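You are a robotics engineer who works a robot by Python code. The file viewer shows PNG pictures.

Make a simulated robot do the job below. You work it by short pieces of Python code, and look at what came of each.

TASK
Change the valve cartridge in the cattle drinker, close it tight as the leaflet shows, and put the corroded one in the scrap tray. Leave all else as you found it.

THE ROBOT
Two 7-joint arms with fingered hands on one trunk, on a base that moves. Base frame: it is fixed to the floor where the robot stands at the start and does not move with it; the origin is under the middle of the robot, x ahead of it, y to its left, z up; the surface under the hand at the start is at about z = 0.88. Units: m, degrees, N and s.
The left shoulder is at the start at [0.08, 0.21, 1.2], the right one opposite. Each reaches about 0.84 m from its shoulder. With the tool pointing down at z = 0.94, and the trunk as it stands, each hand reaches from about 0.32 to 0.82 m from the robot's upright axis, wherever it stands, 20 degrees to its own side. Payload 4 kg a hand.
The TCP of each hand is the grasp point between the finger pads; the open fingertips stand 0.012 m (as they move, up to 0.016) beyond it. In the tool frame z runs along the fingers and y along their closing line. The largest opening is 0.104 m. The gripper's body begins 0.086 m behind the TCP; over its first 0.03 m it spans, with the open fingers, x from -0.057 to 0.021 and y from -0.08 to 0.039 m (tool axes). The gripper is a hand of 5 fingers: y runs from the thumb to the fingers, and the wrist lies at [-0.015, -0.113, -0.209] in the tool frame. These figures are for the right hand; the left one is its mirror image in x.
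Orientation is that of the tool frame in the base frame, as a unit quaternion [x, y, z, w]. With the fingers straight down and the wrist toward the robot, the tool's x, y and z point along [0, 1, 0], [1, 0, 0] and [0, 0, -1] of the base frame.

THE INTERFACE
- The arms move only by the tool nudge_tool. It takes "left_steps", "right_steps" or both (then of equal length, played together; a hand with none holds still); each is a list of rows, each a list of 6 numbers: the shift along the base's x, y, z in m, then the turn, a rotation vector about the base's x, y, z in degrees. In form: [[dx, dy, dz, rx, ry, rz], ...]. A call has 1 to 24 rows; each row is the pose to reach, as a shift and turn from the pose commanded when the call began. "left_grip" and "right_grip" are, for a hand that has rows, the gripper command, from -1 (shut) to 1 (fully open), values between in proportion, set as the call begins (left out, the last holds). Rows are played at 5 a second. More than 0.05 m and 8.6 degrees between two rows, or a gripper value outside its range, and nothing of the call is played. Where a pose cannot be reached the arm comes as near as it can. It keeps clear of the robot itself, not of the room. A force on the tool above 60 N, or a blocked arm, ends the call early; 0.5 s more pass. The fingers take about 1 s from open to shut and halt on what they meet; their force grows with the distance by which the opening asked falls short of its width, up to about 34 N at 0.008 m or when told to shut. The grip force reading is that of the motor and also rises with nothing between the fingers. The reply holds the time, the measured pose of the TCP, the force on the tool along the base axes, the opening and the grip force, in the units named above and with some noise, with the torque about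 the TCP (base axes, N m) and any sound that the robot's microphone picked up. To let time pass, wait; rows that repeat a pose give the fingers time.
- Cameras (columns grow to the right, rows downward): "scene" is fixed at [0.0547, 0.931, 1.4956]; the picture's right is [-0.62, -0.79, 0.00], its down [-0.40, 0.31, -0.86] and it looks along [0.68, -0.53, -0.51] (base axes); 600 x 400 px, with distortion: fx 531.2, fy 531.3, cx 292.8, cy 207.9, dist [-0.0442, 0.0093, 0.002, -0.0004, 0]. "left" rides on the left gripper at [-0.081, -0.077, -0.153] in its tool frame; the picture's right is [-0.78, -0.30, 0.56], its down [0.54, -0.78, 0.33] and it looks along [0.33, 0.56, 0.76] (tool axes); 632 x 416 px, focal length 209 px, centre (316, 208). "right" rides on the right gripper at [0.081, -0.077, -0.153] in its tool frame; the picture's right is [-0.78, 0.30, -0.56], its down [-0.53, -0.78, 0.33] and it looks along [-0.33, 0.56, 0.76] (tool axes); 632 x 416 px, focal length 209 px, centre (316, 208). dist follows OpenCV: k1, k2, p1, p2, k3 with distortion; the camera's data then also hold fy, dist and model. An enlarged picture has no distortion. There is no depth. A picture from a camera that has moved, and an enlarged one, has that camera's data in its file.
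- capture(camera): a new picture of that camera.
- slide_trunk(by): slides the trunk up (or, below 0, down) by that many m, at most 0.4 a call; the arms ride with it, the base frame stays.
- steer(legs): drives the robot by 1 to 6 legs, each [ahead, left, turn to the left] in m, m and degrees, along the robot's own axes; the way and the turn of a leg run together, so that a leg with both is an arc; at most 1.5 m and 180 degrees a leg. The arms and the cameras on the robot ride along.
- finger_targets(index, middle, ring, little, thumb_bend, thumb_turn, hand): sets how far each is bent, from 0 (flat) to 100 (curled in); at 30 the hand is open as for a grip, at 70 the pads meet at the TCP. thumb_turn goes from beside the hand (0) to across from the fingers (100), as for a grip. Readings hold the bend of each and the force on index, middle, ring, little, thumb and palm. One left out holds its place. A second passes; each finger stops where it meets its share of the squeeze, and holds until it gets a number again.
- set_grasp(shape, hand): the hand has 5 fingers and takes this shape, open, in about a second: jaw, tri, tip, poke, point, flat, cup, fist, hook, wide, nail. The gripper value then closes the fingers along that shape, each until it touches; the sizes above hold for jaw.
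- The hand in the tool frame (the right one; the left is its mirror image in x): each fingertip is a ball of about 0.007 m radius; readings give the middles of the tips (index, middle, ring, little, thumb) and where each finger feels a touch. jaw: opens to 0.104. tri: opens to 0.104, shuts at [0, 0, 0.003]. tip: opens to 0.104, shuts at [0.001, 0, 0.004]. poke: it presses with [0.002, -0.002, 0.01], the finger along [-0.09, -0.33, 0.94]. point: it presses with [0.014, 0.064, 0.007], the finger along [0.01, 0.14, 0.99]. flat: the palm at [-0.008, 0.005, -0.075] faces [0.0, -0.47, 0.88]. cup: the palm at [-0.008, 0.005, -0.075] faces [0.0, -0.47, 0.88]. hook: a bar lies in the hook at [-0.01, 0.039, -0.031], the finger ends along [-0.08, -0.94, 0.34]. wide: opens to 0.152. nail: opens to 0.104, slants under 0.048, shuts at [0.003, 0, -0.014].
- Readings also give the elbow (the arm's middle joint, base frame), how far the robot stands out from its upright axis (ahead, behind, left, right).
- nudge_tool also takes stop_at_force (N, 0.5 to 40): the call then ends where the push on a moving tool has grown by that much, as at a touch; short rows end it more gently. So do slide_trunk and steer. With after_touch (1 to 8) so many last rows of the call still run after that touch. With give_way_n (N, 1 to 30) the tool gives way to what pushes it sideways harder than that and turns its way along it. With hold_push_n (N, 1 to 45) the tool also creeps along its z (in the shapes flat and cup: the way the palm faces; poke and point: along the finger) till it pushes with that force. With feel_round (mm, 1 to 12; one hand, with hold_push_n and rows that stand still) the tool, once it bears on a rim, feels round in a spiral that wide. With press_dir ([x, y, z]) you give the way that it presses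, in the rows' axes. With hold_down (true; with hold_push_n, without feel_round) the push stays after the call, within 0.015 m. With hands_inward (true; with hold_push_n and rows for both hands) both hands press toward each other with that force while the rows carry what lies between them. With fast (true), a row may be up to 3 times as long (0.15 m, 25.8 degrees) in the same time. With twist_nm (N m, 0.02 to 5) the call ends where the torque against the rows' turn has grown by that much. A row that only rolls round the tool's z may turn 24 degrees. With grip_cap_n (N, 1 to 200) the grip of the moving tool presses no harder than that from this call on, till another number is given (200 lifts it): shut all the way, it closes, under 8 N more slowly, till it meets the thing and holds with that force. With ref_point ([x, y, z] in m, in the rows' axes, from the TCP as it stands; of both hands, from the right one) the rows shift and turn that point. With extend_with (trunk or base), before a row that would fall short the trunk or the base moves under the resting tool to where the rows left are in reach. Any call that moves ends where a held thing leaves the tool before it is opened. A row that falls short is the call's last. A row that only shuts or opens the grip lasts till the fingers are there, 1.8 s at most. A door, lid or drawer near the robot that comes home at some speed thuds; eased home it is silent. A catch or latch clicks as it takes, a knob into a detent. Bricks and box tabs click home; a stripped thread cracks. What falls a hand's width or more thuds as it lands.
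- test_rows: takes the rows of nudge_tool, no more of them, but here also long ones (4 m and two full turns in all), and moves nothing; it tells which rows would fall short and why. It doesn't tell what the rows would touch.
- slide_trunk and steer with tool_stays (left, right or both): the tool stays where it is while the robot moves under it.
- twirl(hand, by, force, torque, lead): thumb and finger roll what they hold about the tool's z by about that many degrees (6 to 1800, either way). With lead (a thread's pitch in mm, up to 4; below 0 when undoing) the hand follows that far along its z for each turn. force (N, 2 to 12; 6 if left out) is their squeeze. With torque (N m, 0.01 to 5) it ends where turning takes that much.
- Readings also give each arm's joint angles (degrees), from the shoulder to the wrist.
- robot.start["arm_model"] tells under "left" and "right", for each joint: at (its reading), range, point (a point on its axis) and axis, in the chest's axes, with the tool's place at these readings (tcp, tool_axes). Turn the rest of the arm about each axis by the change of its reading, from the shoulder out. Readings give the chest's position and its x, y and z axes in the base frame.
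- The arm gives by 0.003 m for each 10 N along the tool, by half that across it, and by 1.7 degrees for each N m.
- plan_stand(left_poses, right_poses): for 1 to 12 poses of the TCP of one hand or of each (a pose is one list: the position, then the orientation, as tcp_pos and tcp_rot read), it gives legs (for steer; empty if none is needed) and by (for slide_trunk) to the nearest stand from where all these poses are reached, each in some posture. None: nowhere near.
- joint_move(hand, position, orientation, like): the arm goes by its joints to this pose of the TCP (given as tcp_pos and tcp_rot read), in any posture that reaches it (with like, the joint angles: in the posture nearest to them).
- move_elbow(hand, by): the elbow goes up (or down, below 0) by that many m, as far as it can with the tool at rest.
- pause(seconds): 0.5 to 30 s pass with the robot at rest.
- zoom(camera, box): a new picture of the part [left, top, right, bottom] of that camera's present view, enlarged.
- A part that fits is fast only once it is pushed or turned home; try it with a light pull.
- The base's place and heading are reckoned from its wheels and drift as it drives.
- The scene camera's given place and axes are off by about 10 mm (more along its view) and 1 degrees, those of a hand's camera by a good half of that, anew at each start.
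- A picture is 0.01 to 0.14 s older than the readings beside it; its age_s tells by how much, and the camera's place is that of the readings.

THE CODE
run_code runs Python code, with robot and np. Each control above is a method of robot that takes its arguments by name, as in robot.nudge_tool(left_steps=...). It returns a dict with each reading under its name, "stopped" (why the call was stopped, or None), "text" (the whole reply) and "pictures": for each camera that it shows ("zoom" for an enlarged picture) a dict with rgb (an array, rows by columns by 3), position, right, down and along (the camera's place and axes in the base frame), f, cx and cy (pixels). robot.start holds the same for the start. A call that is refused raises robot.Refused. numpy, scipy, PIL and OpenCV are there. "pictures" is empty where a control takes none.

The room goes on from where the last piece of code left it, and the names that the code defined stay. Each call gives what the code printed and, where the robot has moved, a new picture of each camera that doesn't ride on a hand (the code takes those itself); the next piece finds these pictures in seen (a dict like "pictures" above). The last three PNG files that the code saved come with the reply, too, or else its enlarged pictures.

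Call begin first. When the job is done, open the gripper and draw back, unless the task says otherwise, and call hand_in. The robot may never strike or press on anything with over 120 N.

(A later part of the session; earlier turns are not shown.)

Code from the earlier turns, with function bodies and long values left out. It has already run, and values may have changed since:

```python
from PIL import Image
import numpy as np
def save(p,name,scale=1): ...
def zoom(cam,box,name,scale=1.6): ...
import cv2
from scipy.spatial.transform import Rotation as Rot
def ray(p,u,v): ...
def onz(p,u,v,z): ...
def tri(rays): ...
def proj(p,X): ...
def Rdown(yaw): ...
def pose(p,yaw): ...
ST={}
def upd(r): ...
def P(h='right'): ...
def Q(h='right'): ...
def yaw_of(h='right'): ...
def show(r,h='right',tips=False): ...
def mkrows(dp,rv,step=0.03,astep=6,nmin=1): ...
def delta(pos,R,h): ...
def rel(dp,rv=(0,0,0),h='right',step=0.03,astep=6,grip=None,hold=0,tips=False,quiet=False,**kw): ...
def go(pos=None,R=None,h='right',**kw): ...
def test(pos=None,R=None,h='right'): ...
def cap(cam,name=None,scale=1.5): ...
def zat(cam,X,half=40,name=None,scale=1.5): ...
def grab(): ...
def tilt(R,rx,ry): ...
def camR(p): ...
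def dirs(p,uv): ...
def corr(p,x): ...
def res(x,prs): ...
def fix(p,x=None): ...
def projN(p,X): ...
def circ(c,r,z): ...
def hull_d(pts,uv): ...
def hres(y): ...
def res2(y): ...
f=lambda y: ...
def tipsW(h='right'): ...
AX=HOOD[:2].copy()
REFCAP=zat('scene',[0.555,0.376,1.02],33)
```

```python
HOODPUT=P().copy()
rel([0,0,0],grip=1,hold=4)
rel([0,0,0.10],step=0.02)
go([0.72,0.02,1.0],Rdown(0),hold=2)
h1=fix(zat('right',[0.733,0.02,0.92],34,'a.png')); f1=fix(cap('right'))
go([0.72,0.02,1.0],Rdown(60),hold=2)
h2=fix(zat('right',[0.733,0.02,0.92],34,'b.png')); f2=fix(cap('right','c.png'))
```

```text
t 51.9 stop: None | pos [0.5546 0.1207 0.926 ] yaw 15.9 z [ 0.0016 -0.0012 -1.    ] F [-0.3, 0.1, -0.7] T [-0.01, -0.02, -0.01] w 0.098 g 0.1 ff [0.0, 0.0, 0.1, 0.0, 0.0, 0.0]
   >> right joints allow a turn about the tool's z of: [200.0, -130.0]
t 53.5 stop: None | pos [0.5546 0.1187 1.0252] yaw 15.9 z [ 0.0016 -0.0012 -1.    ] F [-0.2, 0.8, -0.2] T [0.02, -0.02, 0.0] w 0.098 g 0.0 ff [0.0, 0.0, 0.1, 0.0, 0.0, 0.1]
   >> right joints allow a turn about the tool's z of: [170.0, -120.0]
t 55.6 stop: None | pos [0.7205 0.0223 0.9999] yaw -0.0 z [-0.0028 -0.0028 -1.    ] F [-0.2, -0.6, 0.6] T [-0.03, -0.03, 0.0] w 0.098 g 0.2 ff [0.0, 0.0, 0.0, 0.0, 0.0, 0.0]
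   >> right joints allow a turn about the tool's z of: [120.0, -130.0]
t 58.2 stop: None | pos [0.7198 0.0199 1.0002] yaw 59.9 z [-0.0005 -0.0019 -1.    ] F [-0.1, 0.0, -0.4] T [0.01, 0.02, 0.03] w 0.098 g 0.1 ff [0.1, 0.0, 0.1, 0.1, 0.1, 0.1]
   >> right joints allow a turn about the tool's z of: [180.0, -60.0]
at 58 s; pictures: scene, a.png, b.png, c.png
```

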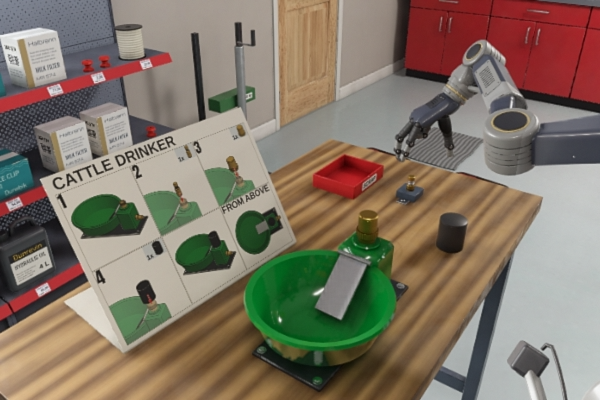

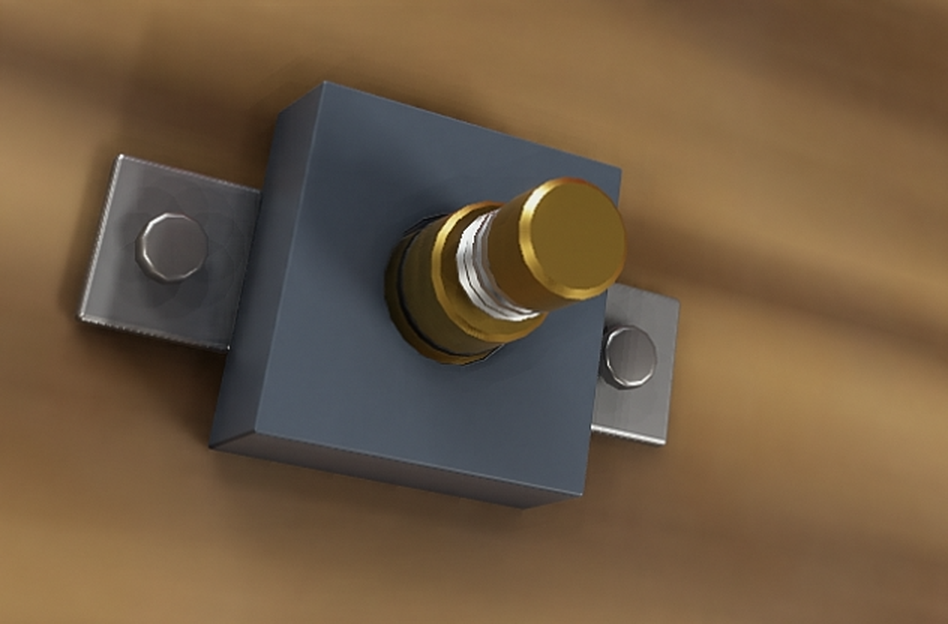

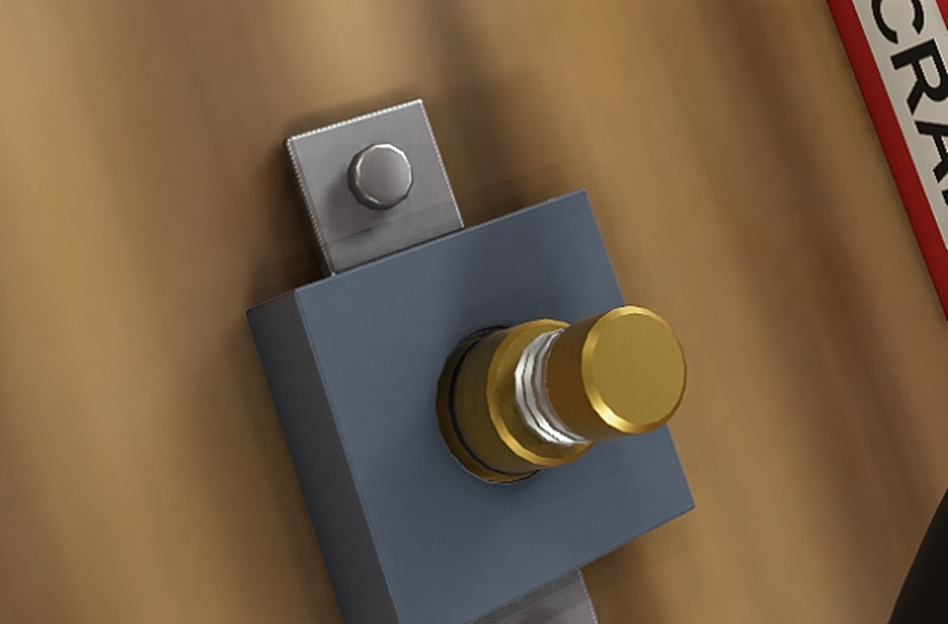

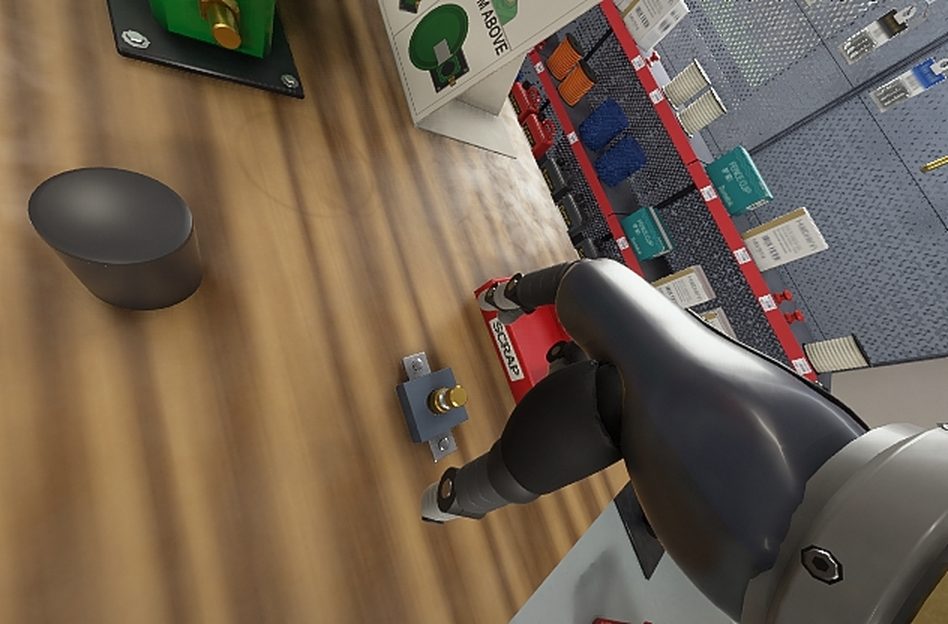

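```python
def r15(p,u,v): return ray(p,u/1.5,v/1.5)
NEWTOP,e=tri([r15(h1,573,240),r15(h2,633,371)]); print('new top',NEWTOP,e)
print('holder corner',tri([r15(h1,326,82),r15(h2,585,190)]),tri([r15(h1,255,431),r15(h2,297,290)]))
print('tab corner',tri([r15(h1,121,156),r15(h2,421,100)]))
d=np.linalg.norm(NEWTOP-h2['position']); print('head dia',128/1.5/h2['f']*d,'body dia',150/1.5/h2['f']*(d+0.02))
go([0.66,0.15,1.10],Rdown(30))
go([AX[0],AX[1],1.09],Rdown(0),hold=2)
c1=fix(zat('right',[AX[0],AX[1],1.02],34,'a.png'))
go([AX[0],AX[1],1.09],Rdown(90),hold=2)
c2=fix(zat('right',[AX[0],AX[1],1.02],34,'b.png'))
```

```text
new top [0.7516 0.0186 0.93  ] [0.0007, 0.0007]
holder corner (array([0.7697, 0.0495, 0.8944]), [0.0007, 0.0007]) (array([0.7208, 0.0367, 0.895 ]), [0.0005, 0.0005])
tab corner (array([0.7508, 0.0676, 0.879 ]), [0.0006, 0.0006])
head dia 0.017376451981212165 body dia 0.021925895962271316
t 60.0 stop: None | pos [0.6603 0.1499 1.1003] yaw 29.8 z [-0.0007  0.0027 -1.    ] F [0.0, 0.1, -0.2] T [0.01, 0.01, 0.03] w 0.098 g 0.2 ff [0.0, 0.0, 0.1, 0.0, 0.0, 0.0]
   >> right joints allow a turn about the tool's z of: [130.0, -110.0]
t 62.7 stop: None | pos [0.5616 0.3712 1.0899] yaw 0.3 z [ 0.0042 -0.0014 -1.    ] F [-0.6, 0.4, 0.4] T [0.01, 0.01, -0.01] w 0.098 g 0.0 ff [0.1, 0.1, 0.0, 0.0, 0.0, 0.1]
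   >> right joints allow a turn about the tool's z of: [60.0, -150.0]
t 66.2 stop: None | pos [0.5624 0.371  1.0909] yaw 89.9 z [-0.006 -0.002 -1.   ] F [0.0, 0.5, -0.4] T [0.01, 0.03, -0.02] w 0.098 g 0.1 ff [0.0, 0.0, 0.0, 0.0, 0.1, 0.0]
   >> right joints allow a turn about the tool's z of: [150.0, -60.0]
at 66 s; pictures: scene, a.png, b.png
```

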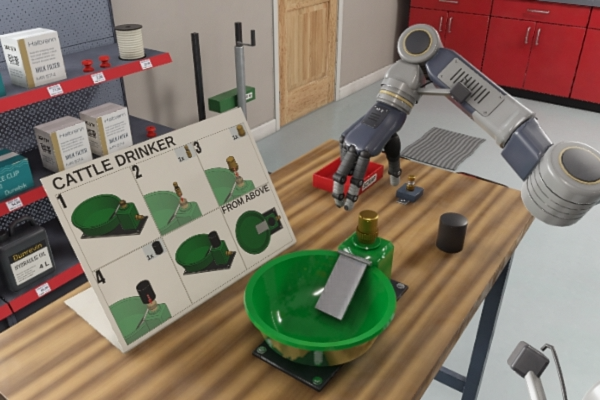

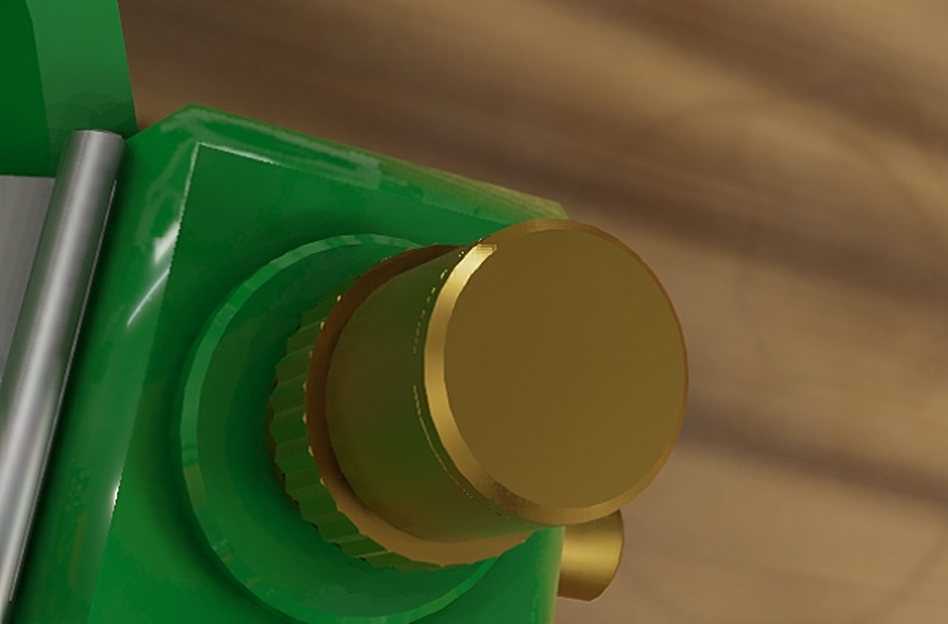

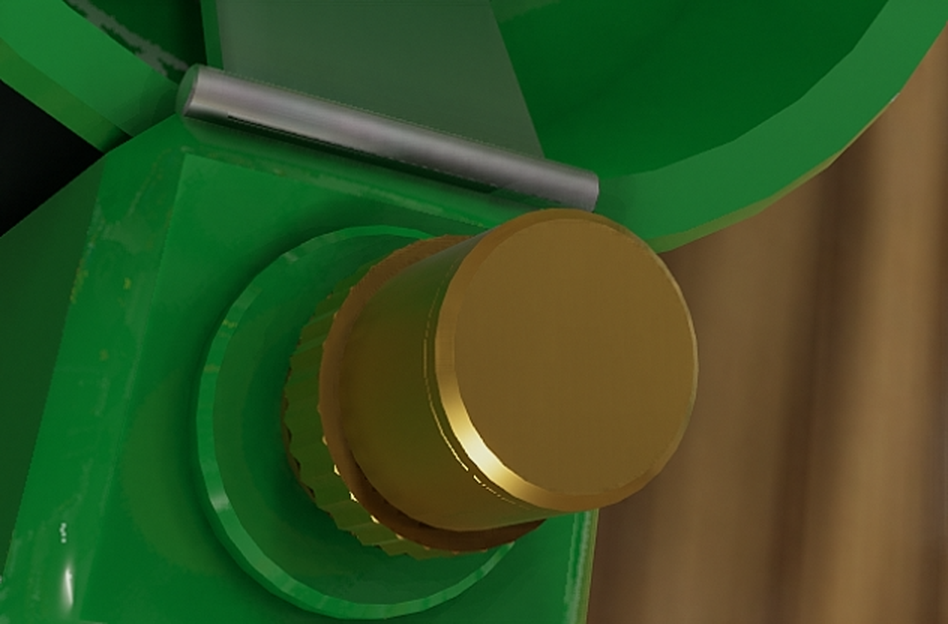

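```python
CT,e=tri([r15(c1,564,368),r15(c2,573,356)]); print(CT,e)
def overlay(p,circles,name,scale=1.5):
    im=np.array(Image.fromarray(p['rgb']).resize((int(p['rgb'].shape[1]*scale),int(p['rgb'].shape[0]*scale)),Image.LANCZOS))
    for c,r_,z_ in circles:
        for u,v in projN(p,circ(c,r_,z_))*scale: cv2.circle(im,(int(u),int(v)),1,(255,0,255),-1)
    Image.fromarray(im).save(name)
cs=[(CT,0.0149,CT[2]),(CT,0.0165,CT[2]-0.0015),(CT,0.019,CT[2]-0.030),(CT,0.019,CT[2]-0.041),(CT,0.025,0.9935)]
overlay(c1,cs,'a.png');overlay(c2,cs,'b.png')
```

```text
[0.5621 0.3713 1.0436] [0.0009, 0.0009]
at 66 s; pictures: a.png, b.png
```

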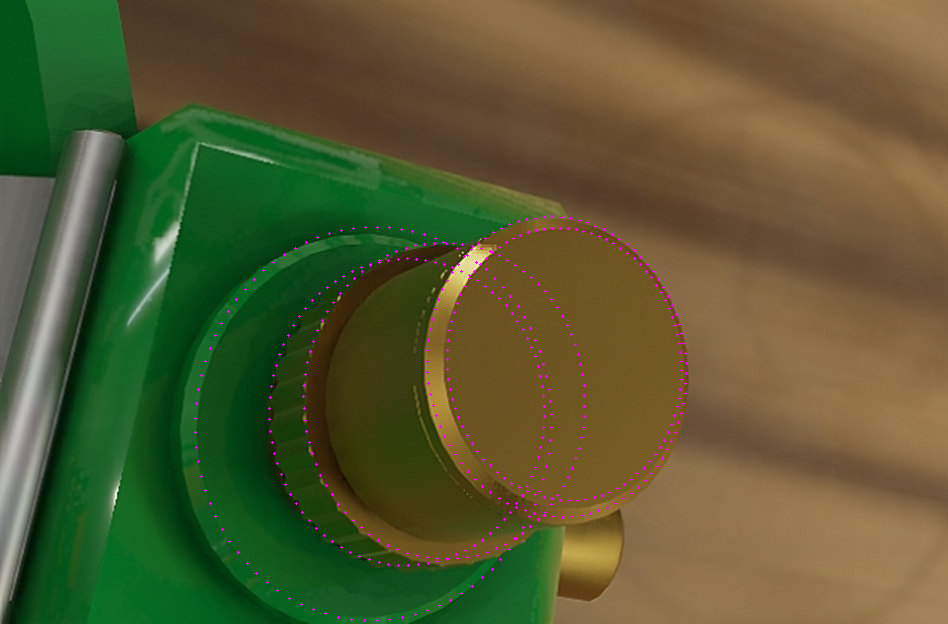

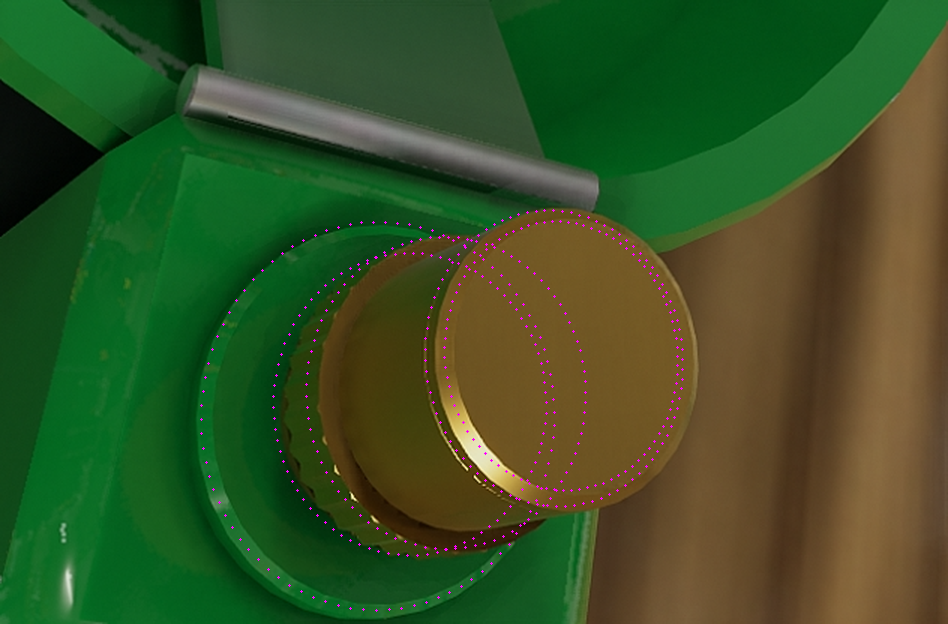

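```python
AX=np.array([0.5622,0.3713])
def settle(pos,R,h='right',n=2):
    # average the readings, then trim the remaining error
    for k in range(n):
        ps=[]
        for i in range(3):
            upd(robot.pause(seconds=0.5)); ps.append(P(h))
        ST[h+'_tcp_pos']=np.mean(ps,0)
        dp,rv=delta(pos,R,h)
        if np.linalg.norm(dp)<0.0006 and np.linalg.norm(rv)<0.4: break
        rel(dp,rv,h,hold=1,quiet=True)
    print('settled',np.mean(ps,0),dp)
go([AX[0],AX[1],1.07],Rdown(-10),grip=0.3,astep=8)
go([AX[0],AX[1],1.028],Rdown(-10),step=0.01,stop_at_force=4)
settle([AX[0],AX[1],1.028],Rdown(-10))
rel([0,0,0],grip=-1,hold=5,grip_cap_n=200,tips=True)
zat('scene',[0.555,0.376,1.03],40,'a.png')
zat('right',P(),50,'b.png')
```

```text
t 69.4 stop: None | pos [0.5632 0.371  1.0698] yaw -10.0 z [ 0.001  -0.0043 -1.    ] F [0.0, -0.5, 0.1] T [-0.02, -0.02, 0.01] w 0.0692 g 0.0 ff [0.0, 0.1, 0.1, 0.1, 0.0, 0.0]
   >> right joints allow a turn about the tool's z of: [60.0, -170.0]
t 71.4 stop: None | pos [0.5606 0.373  1.0287] yaw -10.1 z [ 0.001  -0.0044 -1.    ] F [-1.1, 0.6, -0.2] T [-0.02, -0.02, -0.02] w 0.0692 g 0.0 ff [0.0, 0.0, 0.1, 0.0, 0.0, 0.0]
   >> right joints allow a turn about the tool's z of: [60.0, -170.0]
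settled [0.5634 0.3698 1.0267] [-0.0012  0.0015  0.0013]
t 78.8 stop: None | pos [0.561  0.3687 1.0295] yaw -10.2 z [ 0.0031 -0.0131 -0.9999] F [-2.7, -7.1, 1.5] T [-0.15, -0.12, -0.01] w 0.0192 g 33.8 ff [26.6, 21.6, 0.0, 0.1, 29.7, 0.1]
   >> right joints allow a turn about the tool's z of: [60.0, -170.0]
   tips [[0.0062, 0.0193, 0.0053], [-0.0138, 0.014, 0.0033], [-0.0251, -0.0051, -0.0647], [-0.0369, -0.0062, -0.0706], [-0.0002, -0.0202, 0.0029]] bend [60.0, 65.0, 100.0, 100.0, 59.0, 100.0] joints [-71.5, 72.3, 53.9, 71.2, -81.9, -85.9, 34.8]
at 79 s; pictures: scene, a.png, b.png
```

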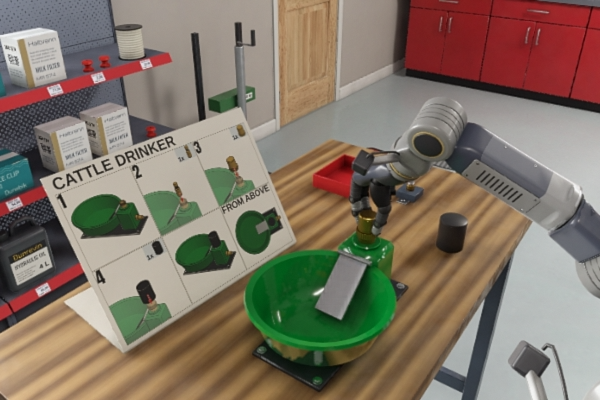

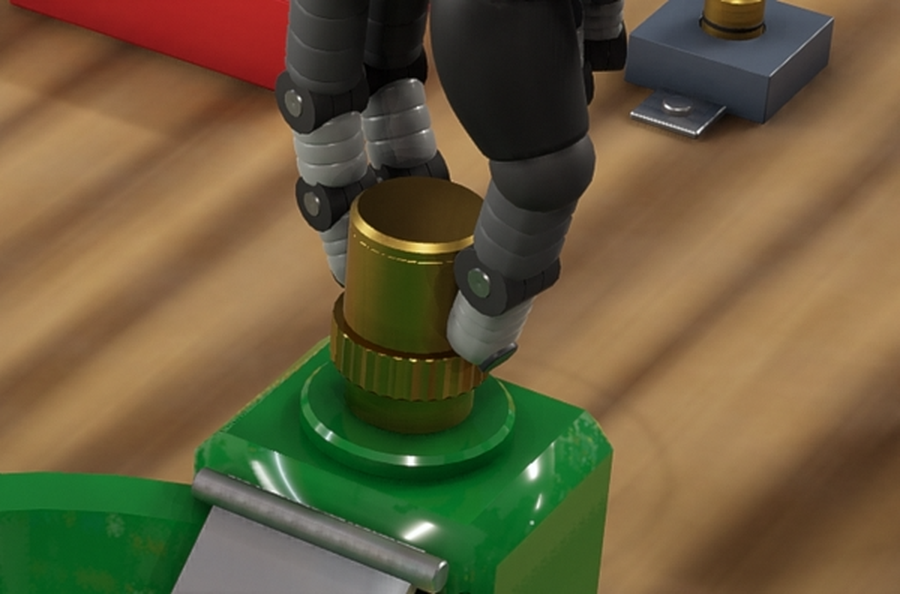

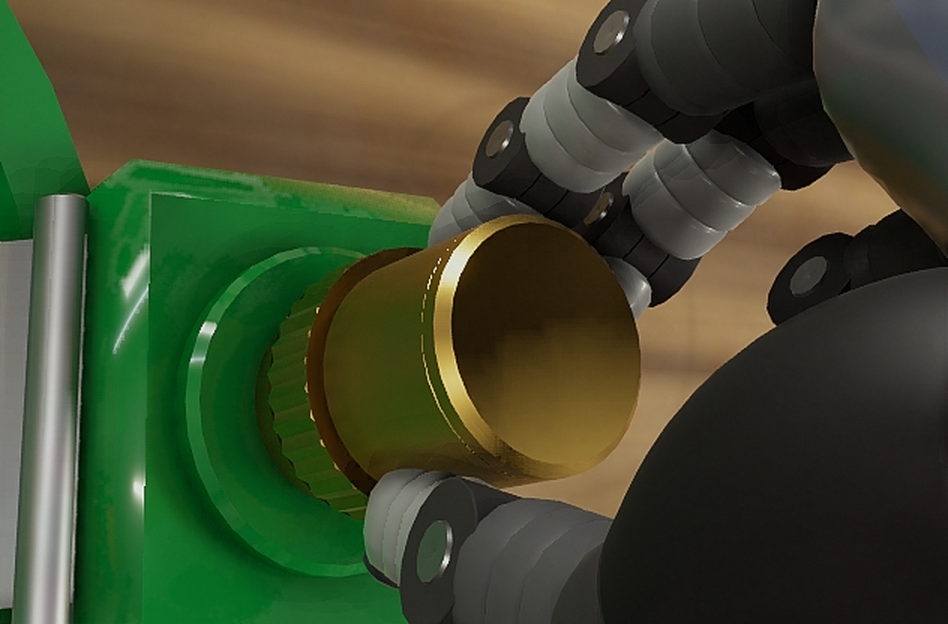

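```python
CMD={}
def sync(h='right',n=3):
    ps=[];qs=[]
    for i in range(n):
        upd(robot.pause(seconds=0.5)); ps.append(P(h)); qs.append(Q(h).as_quat())
    CMD[h]=[np.mean(ps,0),Rot.from_quat(qs).mean()]
    return CMD[h][0]
def delta(pos,R,h):
    p0,R0_=CMD.get(h,[P(h),Q(h)])
    dp=np.zeros(3) if pos is None else np.array(pos)-p0
    rv=np.zeros(3) if R is None else (R*R0_.inv()).as_rotvec(degrees=True)
    return dp,rv
def show(r,h='right',tips=False):
    upd(r); m=Q(h).as_matrix()
    print('t',r.get('t'),'| pos',P(h),'cmd',CMD[h][0] if h in CMD else None,'yaw %.1f'%yaw_of(h),'z',m[:2,2],'F',r[h+'_ft_force'],'T',r[h+'_ft_torque'],'w',r[h+'_gripper_width'],'g',r[h+'_grasp_force'],'ff',r[h+'_finger forces'])
    known=('t:','left_','right_','trunk travel','robot x','stands out','chest ')
    for l in r['text'].split('\n'):
        if not l.startswith(known) and (tips or 'joints allow' not in l): print('   >>',l)
    if tips: print('   tips',r[h+'_fingertips'],'bend',r[h+'_bend'],'joints',r[h+'_joint angles'])
    return r
def play(rows,h='right',grip=None,tips=False,quiet=False,free=False,**kw):
    a={h+'_steps':rows}
    if grip is not None: a[h+'_grip']=grip
    if h not in CMD: CMD[h]=[P(h),Q(h)]
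    r=robot.nudge_tool(**a,**kw); upd(r)
    last=np.array(rows[-1]); p0,R0_=CMD[h]
    if any(k in kw for k in('hold_push_n','give_way_n','ref_point','extend_with','after_touch')):
        CMD[h]=[P(h),Q(h)]
    elif r['stopped']:
        dp=last[:3]; rv=last[3:]
        if np.linalg.norm(rv)>5: s_=np.clip(((Q(h)*R0_.inv()).as_rotvec(degrees=True)@rv)/(rv@rv),0,1)
        else: s_=np.clip((P(h)-p0)@dp/max(dp@dp,1e-9),0,1)
        CMD[h]=[p0+s_*dp,Rot.from_rotvec(s_*rv,degrees=True)*R0_]
    else:
        p1=p0+last[:3]; R1_=Rot.from_rotvec(last[3:],degrees=True)*R0_
        if free or (np.linalg.norm(r[h+'_ft_force'])<2 and np.linalg.norm(last[:3])>0.008):
            p1=p1+0.25*(P(h)-p1); R1_=Rot.from_rotvec(0.25*(Q(h)*R1_.inv()).as_rotvec())*R1_
        CMD[h]=[p1,R1_]
    if quiet and not r['stopped'] and 'heard' not in r['text']: return r
    return show(r,h,tips)
def rel(dp,rv=(0,0,0),h='right',step=0.03,astep=6,hold=0,**kw):
    rows=mkrows(dp,rv,step,astep); rows+= [rows[-1]]*hold
    assert len(rows)<=24,len(rows)
    return play(rows,h,**kw)
rel([0,0,0],grip=0.2,hold=3)
print(sync())
go([AX[0],AX[1],1.028],Rdown(-10),hold=2)
for i in range(3): show(robot.pause(seconds=0.5))
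```

```text
t 81.7 | pos [0.5623 0.3679 1.0287] cmd [0.561  0.3687 1.0295] yaw -10.4 z [ 0.0067 -0.0205] F [-0.8, -0.8, -0.3] T [0.03, 0.04, -0.01] w 0.0616 g 0.0 ff [0.0, 0.0, 0.0, 0.0, 0.1, 0.0]
[0.5623 0.368  1.0287]
t 83.8 | pos [0.5603 0.3748 1.0271] cmd [0.5622 0.3713 1.028 ] yaw -9.6 z [-0.0099  0.0178] F [-0.2, 0.4, -0.1] T [-0.04, -0.02, 0.03] w 0.0616 g 0.1 ff [0.1, 0.0, 0.0, 0.0, 0.0, 0.0]
t 84.3 | pos [0.5605 0.3747 1.0269] cmd [0.5622 0.3713 1.028 ] yaw -9.6 z [-0.0098  0.0179] F [0.0, 0.4, -0.4] T [0.0, -0.01, -0.01] w 0.0616 g 0.0 ff [0.1, 0.0, 0.0, 0.0, 0.0, 0.1]
t 84.8 | pos [0.5604 0.3747 1.0269] cmd [0.5622 0.3713 1.028 ] yaw -9.6 z [-0.0098  0.0179] F [-0.6, -0.4, 0.5] T [0.0, 0.01, -0.01] w 0.0616 g 0.0 ff [0.1, 0.1, 0.0, 0.0, 0.0, 0.0]
t 85.3 | pos [0.5604 0.3747 1.0269] cmd [0.5622 0.3713 1.028 ] yaw -9.6 z [-0.0098  0.0179] F [-0.4, -0.9, -0.2] T [-0.01, 0.02, -0.01] w 0.0616 g 0.1 ff [0.0, 0.0, 0.1, 0.1, 0.1, 0.0]
at 85 s; pictures: scene
```

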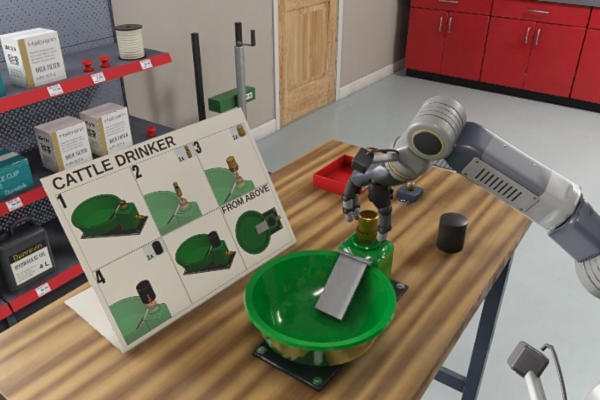

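```python
sync(n=1)
go([AX[0],AX[1],1.05],Rdown(-10),hold=2)
go([AX[0],AX[1],1.028],Rdown(-10),step=0.008,hold=2)
rel([0,0,0],grip=-1,hold=5,grip_cap_n=12,tips=True)
```

```text
t 86.7 | pos [0.5641 0.3708 1.05  ] cmd [0.5627 0.3712 1.05  ] yaw -10.1 z [-0.0015 -0.0013] F [-0.7, 0.0, 0.1] T [0.03, 0.03, 0.01] w 0.0616 g 0.0 ff [0.0, 0.0, 0.0, 0.0, 0.0, 0.0]
t 88.1 | pos [0.5633 0.3717 1.0282] cmd [0.5625 0.3714 1.028 ] yaw -10.1 z [-0.0015 -0.0013] F [0.5, 0.3, 0.0] T [-0.02, 0.01, 0.0] w 0.0616 g 0.0 ff [0.0, 0.1, 0.0, 0.0, 0.0, 0.0]
t 91.1 | pos [0.5635 0.3713 1.0285] cmd [0.5625 0.3714 1.028 ] yaw -10.1 z [-0.0002 -0.0028] F [0.0, -0.8, 0.3] T [-0.03, -0.06, -0.07] w 0.0256 g 12.5 ff [5.6, 6.0, 0.0, 0.0, 10.5, 0.0]
   >> right joints allow a turn about the tool's z of: [60.0, -170.0]
   tips [[0.009, 0.0177, 0.0043], [-0.0093, 0.0188, 0.0049], [-0.0249, -0.0059, -0.0648], [-0.0371, -0.0061, -0.0701], [0.0004, -0.0234, 0.0025]] bend [61.0, 61.0, 100.0, 100.0, 58.0, 100.0] joints [-71.0, 72.0, 53.1, 71.3, -80.5, -86.3, 34.8]
at 91 s; pictures: scene
```

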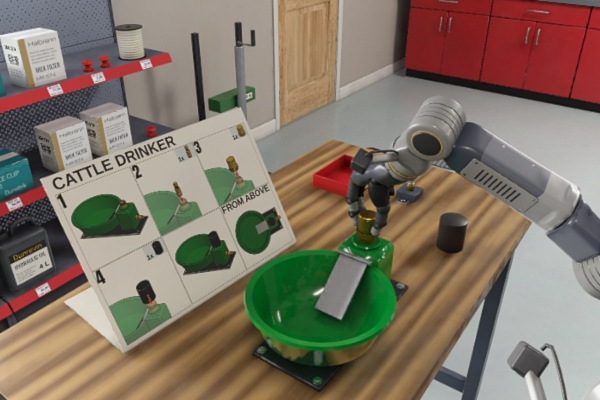

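```python
rel([0,0,0],grip=-1,hold=3,grip_cap_n=30,tips=True)
za=zat('right',P(),40,'a.png')
rel([0,0,0],[0,0,12],astep=3,twist_nm=1.5,tips=True)
zat('scene',[0.555,0.376,1.02],33,'b.png')
rel([0,0,0],[0,0,28],astep=4,twist_nm=1.5,tips=True)
zb=zat('right',P(),40,'c.png')
```

```text
t 92.4 | pos [0.5636 0.3719 1.0287] cmd [0.5625 0.3714 1.028 ] yaw -10.1 z [ 0.0013 -0.0015] F [1.8, 1.6, 1.0] T [-0.07, -0.06, -0.03] w 0.0215 g 20.9 ff [10.9, 11.7, 0.0, 0.0, 19.9, 0.1]
   >> right joints allow a turn about the tool's z of: [60.0, -170.0]
   tips [[0.008, 0.0176, 0.0043], [-0.0094, 0.0183, 0.0039], [-0.0249, -0.0044, -0.066], [-0.0375, -0.0062, -0.0712], [0.0006, -0.0217, 0.0033]] bend [62.0, 61.0, 100.0, 100.0, 58.0, 100.0] joints [-71.1, 72.0, 53.1, 71.3, -80.5, -86.2, 34.8]
t 93.7 | pos [0.5635 0.3713 1.0287] cmd [0.5625 0.3714 1.028 ] yaw 2.1 z [ 0.0029 -0.0028] F [-1.9, -0.2, 0.2] T [-0.1, -0.17, -0.07] w 0.0198 g 29.6 ff [18.6, 18.7, 0.0, 0.0, 27.4, 0.0]
   >> right joints allow a turn about the tool's z of: [70.0, -160.0]
   tips [[0.008, 0.0176, 0.0043], [-0.0108, 0.0164, 0.004], [-0.0249, -0.0044, -0.066], [-0.0375, -0.0062, -0.0712], [0.0039, -0.022, 0.0028]] bend [62.0, 62.0, 100.0, 100.0, 58.0, 100.0] joints [-72.3, 71.1, 55.4, 77.1, -74.0, -82.0, 19.8]
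t 95.6 | pos [0.5628 0.3738 1.028 ] cmd [0.5625 0.3714 1.028 ] yaw 30.4 z [0.0092 0.004 ] F [0.9, 4.9, 1.6] T [0.16, -0.23, 0.0] w 0.0196 g 29.6 ff [14.1, 18.1, 0.1, 0.0, 26.1, 0.0]
   >> right joints allow a turn about the tool's z of: [100.0, -130.0]
   tips [[0.0082, 0.0156, 0.0033], [-0.008, 0.019, 0.0035], [-0.0249, -0.0044, -0.066], [-0.0375, -0.0062, -0.0712], [-0.0088, -0.0199, 0.001]] bend [63.0, 61.0, 100.0, 100.0, 58.0, 100.0] joints [-70.9, 71.1, 59.3, 85.1, -55.1, -80.7, -15.7]
at 96 s; pictures: scene, a.png, b.png, c.png
```

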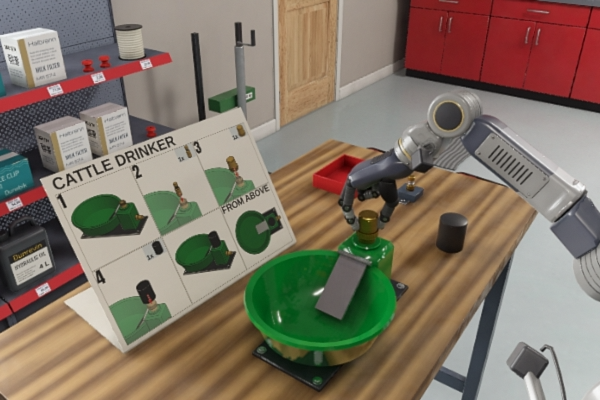

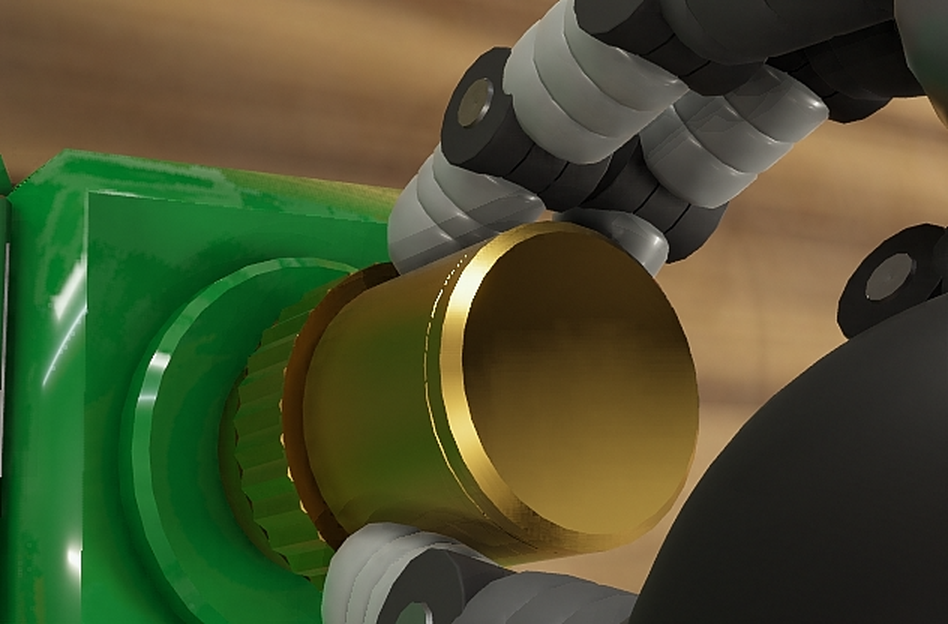

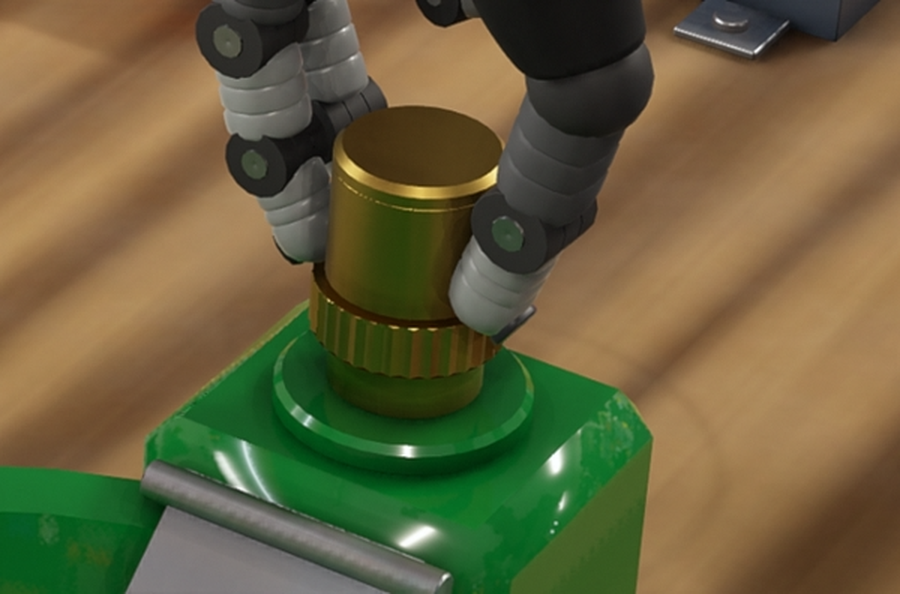

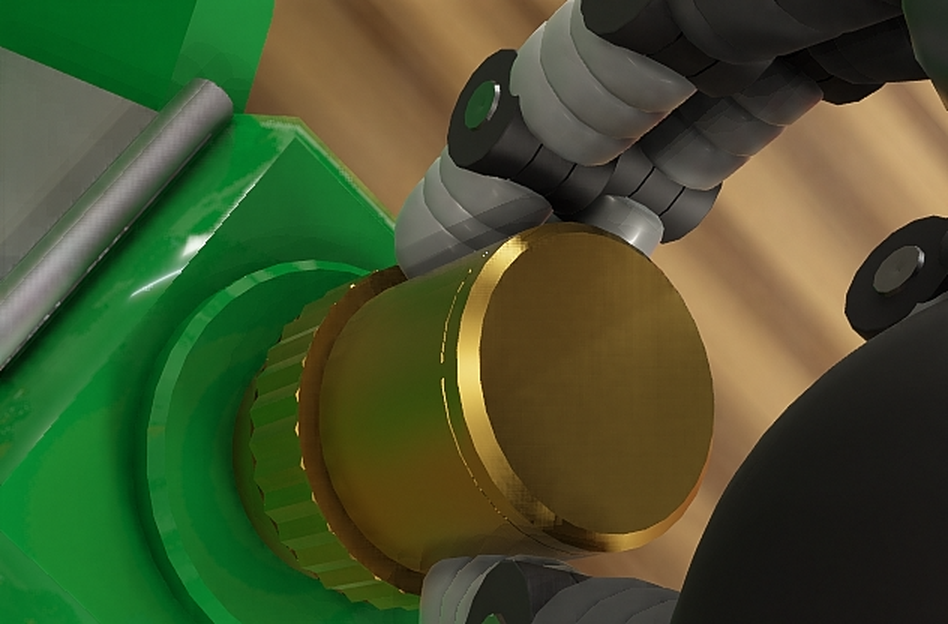

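```python
TURN=40
def opn(g=0.1): rel([0,0,0],grip=g,hold=2,quiet=True)
def shut(n=12,hold=4,**k): return rel([0,0,0],grip=-1,hold=hold,grip_cap_n=n,**k)
def capshift(z):
    g=lambda p:cv2.cvtColor(p['rgb'],cv2.COLOR_RGB2GRAY).astype(np.float32)
    T=g(REFCAP)[195:255,235:320]; m=cv2.matchTemplate(g(z),T,cv2.TM_CCOEFF_NORMED)
    T2=g(REFCAP)[110:150,240:300]; m2=cv2.matchTemplate(g(z),T2,cv2.TM_CCOEFF_NORMED)
    _,c,_,l=cv2.minMaxLoc(m2); 
    return (l[0]-240,l[1]-110,round(c,2))
opn()
go([AX[0],AX[1],1.028],Rdown(-10),astep=8,hold=1)
shut(12,tips=True)
rel([0,0,0.0008],[0,0,140],astep=8,twist_nm=0.6,tips=True); TURN+=140
z=zat('scene',[0.555,0.376,1.02],33,'a.png')
opn()
go([AX[0],AX[1],1.029],Rdown(45),astep=8,hold=1)
z=zat('scene',[0.555,0.376,1.02],33,'b.png'); print(capshift(z))
```

```text
t 99.2 | pos [0.5632 0.3718 1.0289] cmd [0.5622 0.3713 1.028 ] yaw -10.0 z [ 0.0026 -0.0031] F [0.1, 0.0, 0.3] T [0.03, 0.02, 0.0] w 0.0574 g 0.0 ff [0.0, 0.1, 0.1, 0.1, 0.0, 0.0]
t 101.9 | pos [0.5635 0.3719 1.0289] cmd [0.5622 0.3713 1.028 ] yaw -9.7 z [ 0.0036 -0.0074] F [2.2, -0.3, 0.0] T [0.01, -0.06, 0.03] w 0.0259 g 8.8 ff [3.4, 6.0, 0.0, 0.1, 6.9, 0.1]
   >> right joints allow a turn about the tool's z of: [60.0, -170.0]
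   tips [[0.0078, 0.0182, 0.0036], [-0.0093, 0.0176, 0.0037], [-0.0254, -0.0056, -0.0643], [-0.0358, -0.007, -0.07], [-0.0001, -0.0231, 0.003]] bend [62.0, 61.0, 100.0, 100.0, 58.0, 100.0] joints [-71.4, 71.9, 53.7, 71.5, -80.8, -85.5, 34.4]
t 105.9 | pos [0.5615 0.3731 1.0296] cmd [0.5622 0.3713 1.0288] yaw 130.5 z [-0.0009  0.0082] F [-1.1, 2.8, -0.5] T [0.09, 0.03, -0.02] w 0.0254 g 12.2 ff [5.4, 9.1, 0.0, 0.0, 9.7, 0.0]
   >> right joints allow a turn about the tool's z of: [200.0, -30.0]
   tips [[0.0101, 0.0187, 0.0038], [-0.0082, 0.0187, 0.0056], [-0.0244, -0.0034, -0.0655], [-0.0367, -0.0048, -0.0706], [-0.0012, -0.0221, 0.0034]] bend [61.0, 60.0, 100.0, 100.0, 58.0, 100.0] joints [-40.3, 84.3, 65.0, 45.1, -30.2, -115.6, -102.6]
t 110.3 | pos [0.5625 0.3712 1.0299] cmd [0.5622 0.3713 1.029 ] yaw 45.0 z [0.0004 0.0063] F [-0.2, 0.3, 0.0] T [-0.02, 0.01, 0.03] w 0.0565 g 0.1 ff [0.1, 0.0, 0.0, 0.0, 0.0, 0.0]
(2, -2, 0.91)
at 110 s; pictures: scene, a.png, b.png
```

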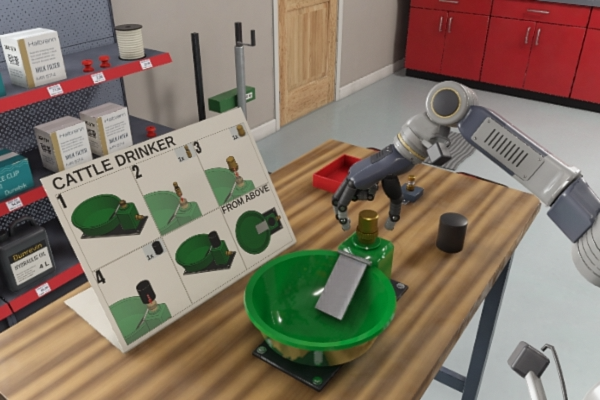

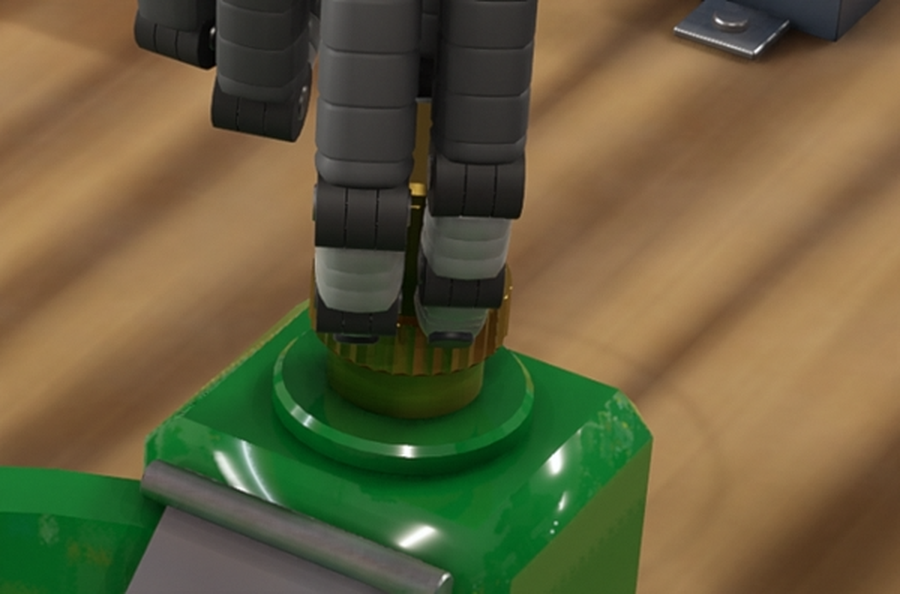

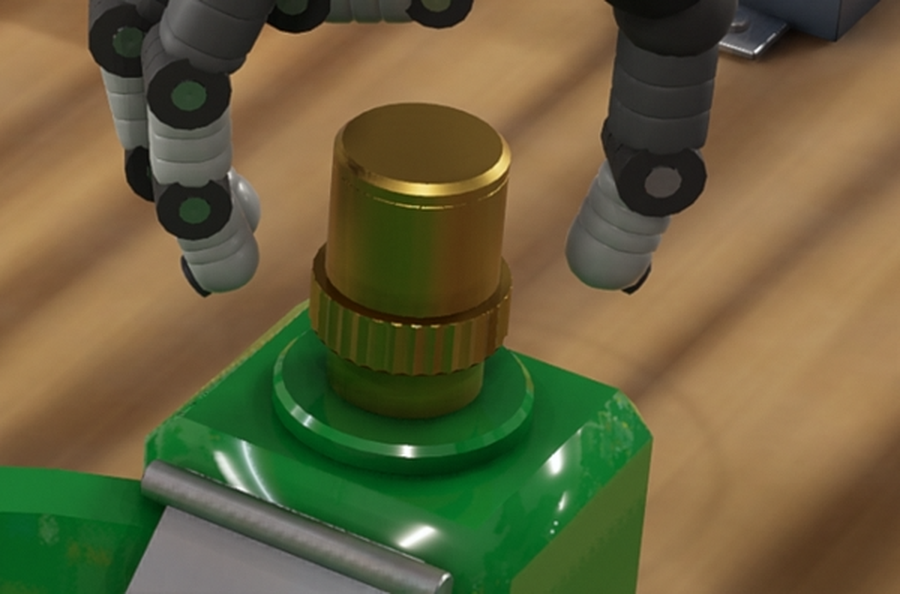

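```python
def stroke_off():
    global TURN
    zc=1.028+TURN/360*0.0015
    go([AX[0],AX[1],zc],Rdown(-20),astep=8,hold=1,quiet=True)
    shut(12,quiet=True)
    r=rel([0,0,0.0006],[0,0,140],astep=8,twist_nm=0.6); TURN+=140
    r=rel([0,0,0.004],step=0.001,stop_at_force=3.5,hold=1)
    free=(not r['stopped']) and r['right_ft_force'][2]>-2.5
    print('TURN',TURN,'free?',free)
    return free
for k in range(4):
    if stroke_off(): break
    opn()
z=zat('scene',[0.555,0.376,1.02],33,'b.png'); print(capshift(z))
```

```text
t 119.8 | pos [0.5605 0.3719 1.0308] cmd [0.5622 0.3713 1.0293] yaw 120.6 z [-0.0035  0.0053] F [-2.8, 2.1, 0.0] T [0.03, 0.07, -0.06] w 0.0244 g 12.0 ff [6.3, 6.9, 0.0, 0.0, 9.7, 0.1]
t 121.1 | pos [0.5605 0.3719 1.031 ] cmd [0.5622 0.3713 1.031 ] yaw 120.6 z [-0.0054  0.0047] F [-2.8, 2.0, -0.6] T [0.06, -0.01, 0.02] w 0.0243 g 12.2 ff [5.5, 7.1, 0.1, 0.0, 9.8, 0.0]
   >> stopped in row 4 (right hand): the force on the tool changed by as much as was asked; the commanded pose now lies on the row's line, as far along as the tool got
TURN 320 free? False
t 133.7 | pos [0.5621 0.3733 1.0303] cmd [0.5622 0.3713 1.0299] yaw 120.4 z [-0.003   0.0033] F [-2.4, 2.7, 2.1] T [0.22, 0.05, -0.04] w 0.0244 g 11.3 ff [6.2, 11.5, 0.0, 0.0, 11.0, 0.1]
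t 135.1 | pos [0.5618 0.3733 1.0304] cmd [0.5622 0.3713 1.0304] yaw 120.4 z [-0.0079  0.0061] F [-0.9, 2.9, -1.6] T [0.15, 0.04, -0.02] w 0.0244 g 11.8 ff [5.7, 10.1, 0.0, 0.1, 10.5, 0.1]
   >> stopped in row 4 (right hand): the force on the tool changed by as much as was asked; the commanded pose now lies on the row's line, as far along as the tool got
TURN 460 free? False
t 147.5 | pos [0.5617 0.3748 1.0311] cmd [0.5622 0.3713 1.0305] yaw 120.3 z [-0.0045  0.0091] F [0.1, 2.9, 0.0] T [0.07, -0.01, -0.06] w 0.0247 g 11.8 ff [5.7, 8.5, 0.0, 0.0, 9.6, 0.0]
t 148.8 | pos [0.5616 0.3748 1.0312] cmd [0.5622 0.3713 1.0312] yaw 120.7 z [-0.0018  0.014 ] F [-1.3, 2.0, -1.6] T [0.08, 0.01, -0.02] w 0.0241 g 12.4 ff [5.1, 8.2, 0.0, 0.0, 10.0, 0.1]
   >> stopped in row 4 (right hand): the force on the tool changed by as much as was asked; the commanded pose now lies on the row's line, as far along as the tool got
TURN 600 free? False
t 161.1 | pos [0.5613 0.3728 1.0321] cmd [0.5622 0.3713 1.0311] yaw 120.6 z [-0.0032  0.0116] F [-3.0, 3.6, -0.1] T [0.06, 0.02, -0.07] w 0.0235 g 12.0 ff [8.0, 6.7, 0.1, 0.0, 10.4, 0.0]
t 162.4 | pos [0.5611 0.3729 1.0323] cmd [0.5622 0.3713 1.0323] yaw 120.5 z [-0.006   0.0067] F [-1.9, 1.9, 0.0] T [0.02, 0.02, -0.02] w 0.0234 g 12.0 ff [7.4, 6.0, 0.0, 0.1, 10.7, 0.0]
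   >> stopped in row 4 (right hand): the force on the tool changed by as much as was asked; the commanded pose now lies on the row's line, as far along as the tool got
TURN 740 free? False
(-12, 172, 0.83)
at 164 s; pictures: scene, b.png
```

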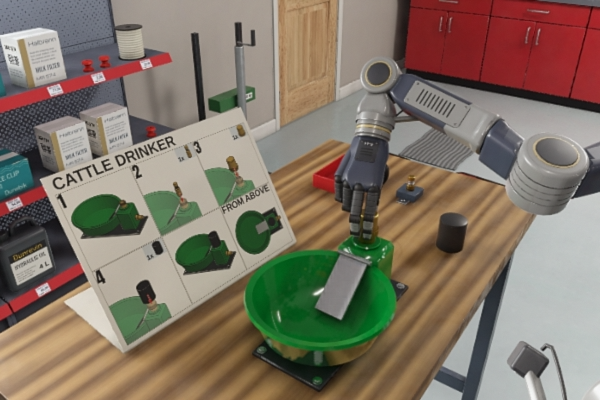

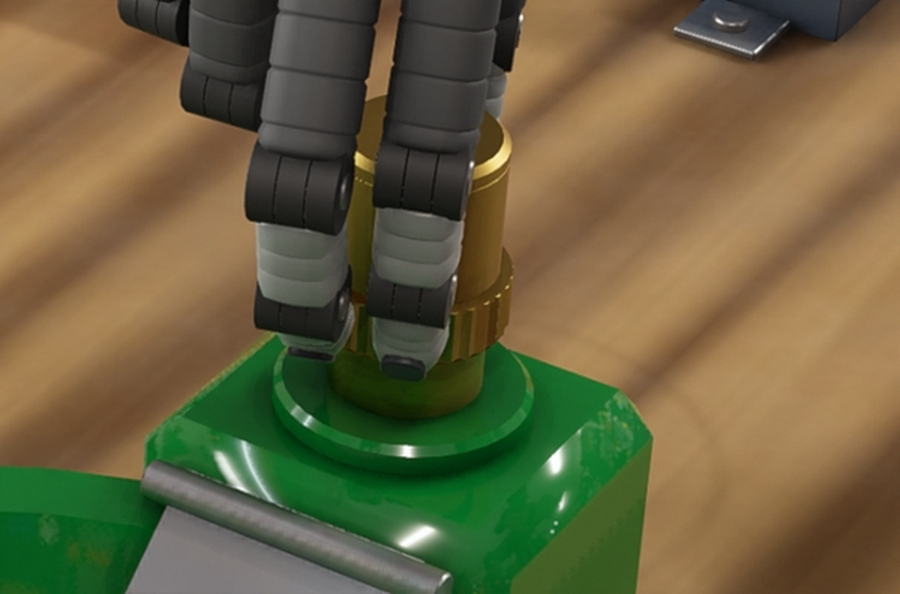

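```python
def stroke_off():
    global TURN
    zc=1.028+TURN/360*0.0015
    go([AX[0],AX[1],zc],Rdown(-25),astep=8,hold=1,quiet=True)
    shut(12,quiet=True)
    r=rel([0,0,0.0008],[0,0,130],astep=8,twist_nm=0.6); TURN+=130
    r=rel([0,0,0.005],step=0.001,stop_at_force=4.5,hold=1)
    free=(not r['stopped']) and r['right_ft_force'][2]>-2.5
    print('TURN',TURN,'free?',free)
    return free
for k in range(3):
    fr=stroke_off()
    if fr: break
    opn()
if not fr: go([AX[0],AX[1],1.032],Rdown(45),astep=8,hold=1)
z=zat('scene',[0.555,0.376,1.02],33,'b.png'); print(capshift(z))
```

```text
t 174.8 | pos [0.5623 0.3717 1.0319] cmd [0.5622 0.3713 1.0319] yaw 105.5 z [0.0012 0.0062] F [-1.7, 1.4, 0.4] T [0.07, -0.05, -0.05] w 0.0245 g 11.7 ff [5.6, 7.3, 0.0, 0.1, 10.5, 0.1]
t 176.2 | pos [0.5624 0.3716 1.032 ] cmd [0.5622 0.3713 1.032 ] yaw 105.3 z [-0.0028  0.0057] F [-0.6, 1.9, -0.3] T [0.07, -0.01, 0.0] w 0.0245 g 11.8 ff [6.0, 7.4, 0.1, 0.0, 10.1, 0.0]
   >> stopped in row 4 (right hand): the force on the tool changed by as much as was asked; the commanded pose now lies on the row's line, as far along as the tool got
TURN 870 free? False
t 188.1 | pos [0.5616 0.3733 1.0316] cmd [0.5622 0.3713 1.0324] yaw 105.6 z [-0.0014  0.0099] F [-1.2, 3.6, -0.1] T [0.13, -0.03, -0.02] w 0.0245 g 11.6 ff [6.7, 9.5, 0.0, 0.0, 10.0, 0.0]
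t 189.7 | pos [0.5612 0.3738 1.0313] cmd [0.5622 0.3713 1.0324] yaw 105.9 z [-0.0011  0.0079] F [0.4, 3.5, -0.1] T [0.09, -0.05, 0.01] w 0.0253 g 12.7 ff [6.2, 9.3, 0.0, 0.1, 11.0, 0.1]
   >> stopped in row 6 (right hand): the force on the tool changed by as much as was asked; the commanded pose now lies on the row's line, as far along as the tool got
TURN 1000 free? False
t 202.0 | pos [0.5614 0.3732 1.0359] cmd [0.5622 0.3713 1.033 ] yaw 105.7 z [0.0026 0.0104] F [-1.6, -1.5, 0.7] T [0.01, 0.01, -0.05] w 0.0246 g 11.7 ff [5.5, 6.6, 0.1, 0.1, 11.2, 0.0]
t 203.5 | pos [0.5613 0.3731 1.0362] cmd [0.5622 0.3713 1.0362] yaw 105.5 z [0.0026 0.0104] F [-0.9, -2.1, -2.4] T [0.01, -0.02, 0.0] w 0.0246 g 11.9 ff [5.0, 4.8, 0.0, 0.0, 10.9, 0.1]
   >> stopped in row 5 (right hand): the force on the tool changed by as much as was asked; the commanded pose now lies on the row's line, as far along as the tool got
TURN 1130 free? False
t 207.6 | pos [0.5626 0.3723 1.0326] cmd [0.5622 0.3713 1.032 ] yaw 45.7 z [0.0075 0.0078] F [-0.4, 0.4, -0.3] T [0.0, -0.01, 0.03] w 0.057 g 0.2 ff [0.0, 0.0, 0.0, 0.0, 0.0, 0.0]
(4, -14, 0.9)
at 208 s; pictures: scene, b.png
```

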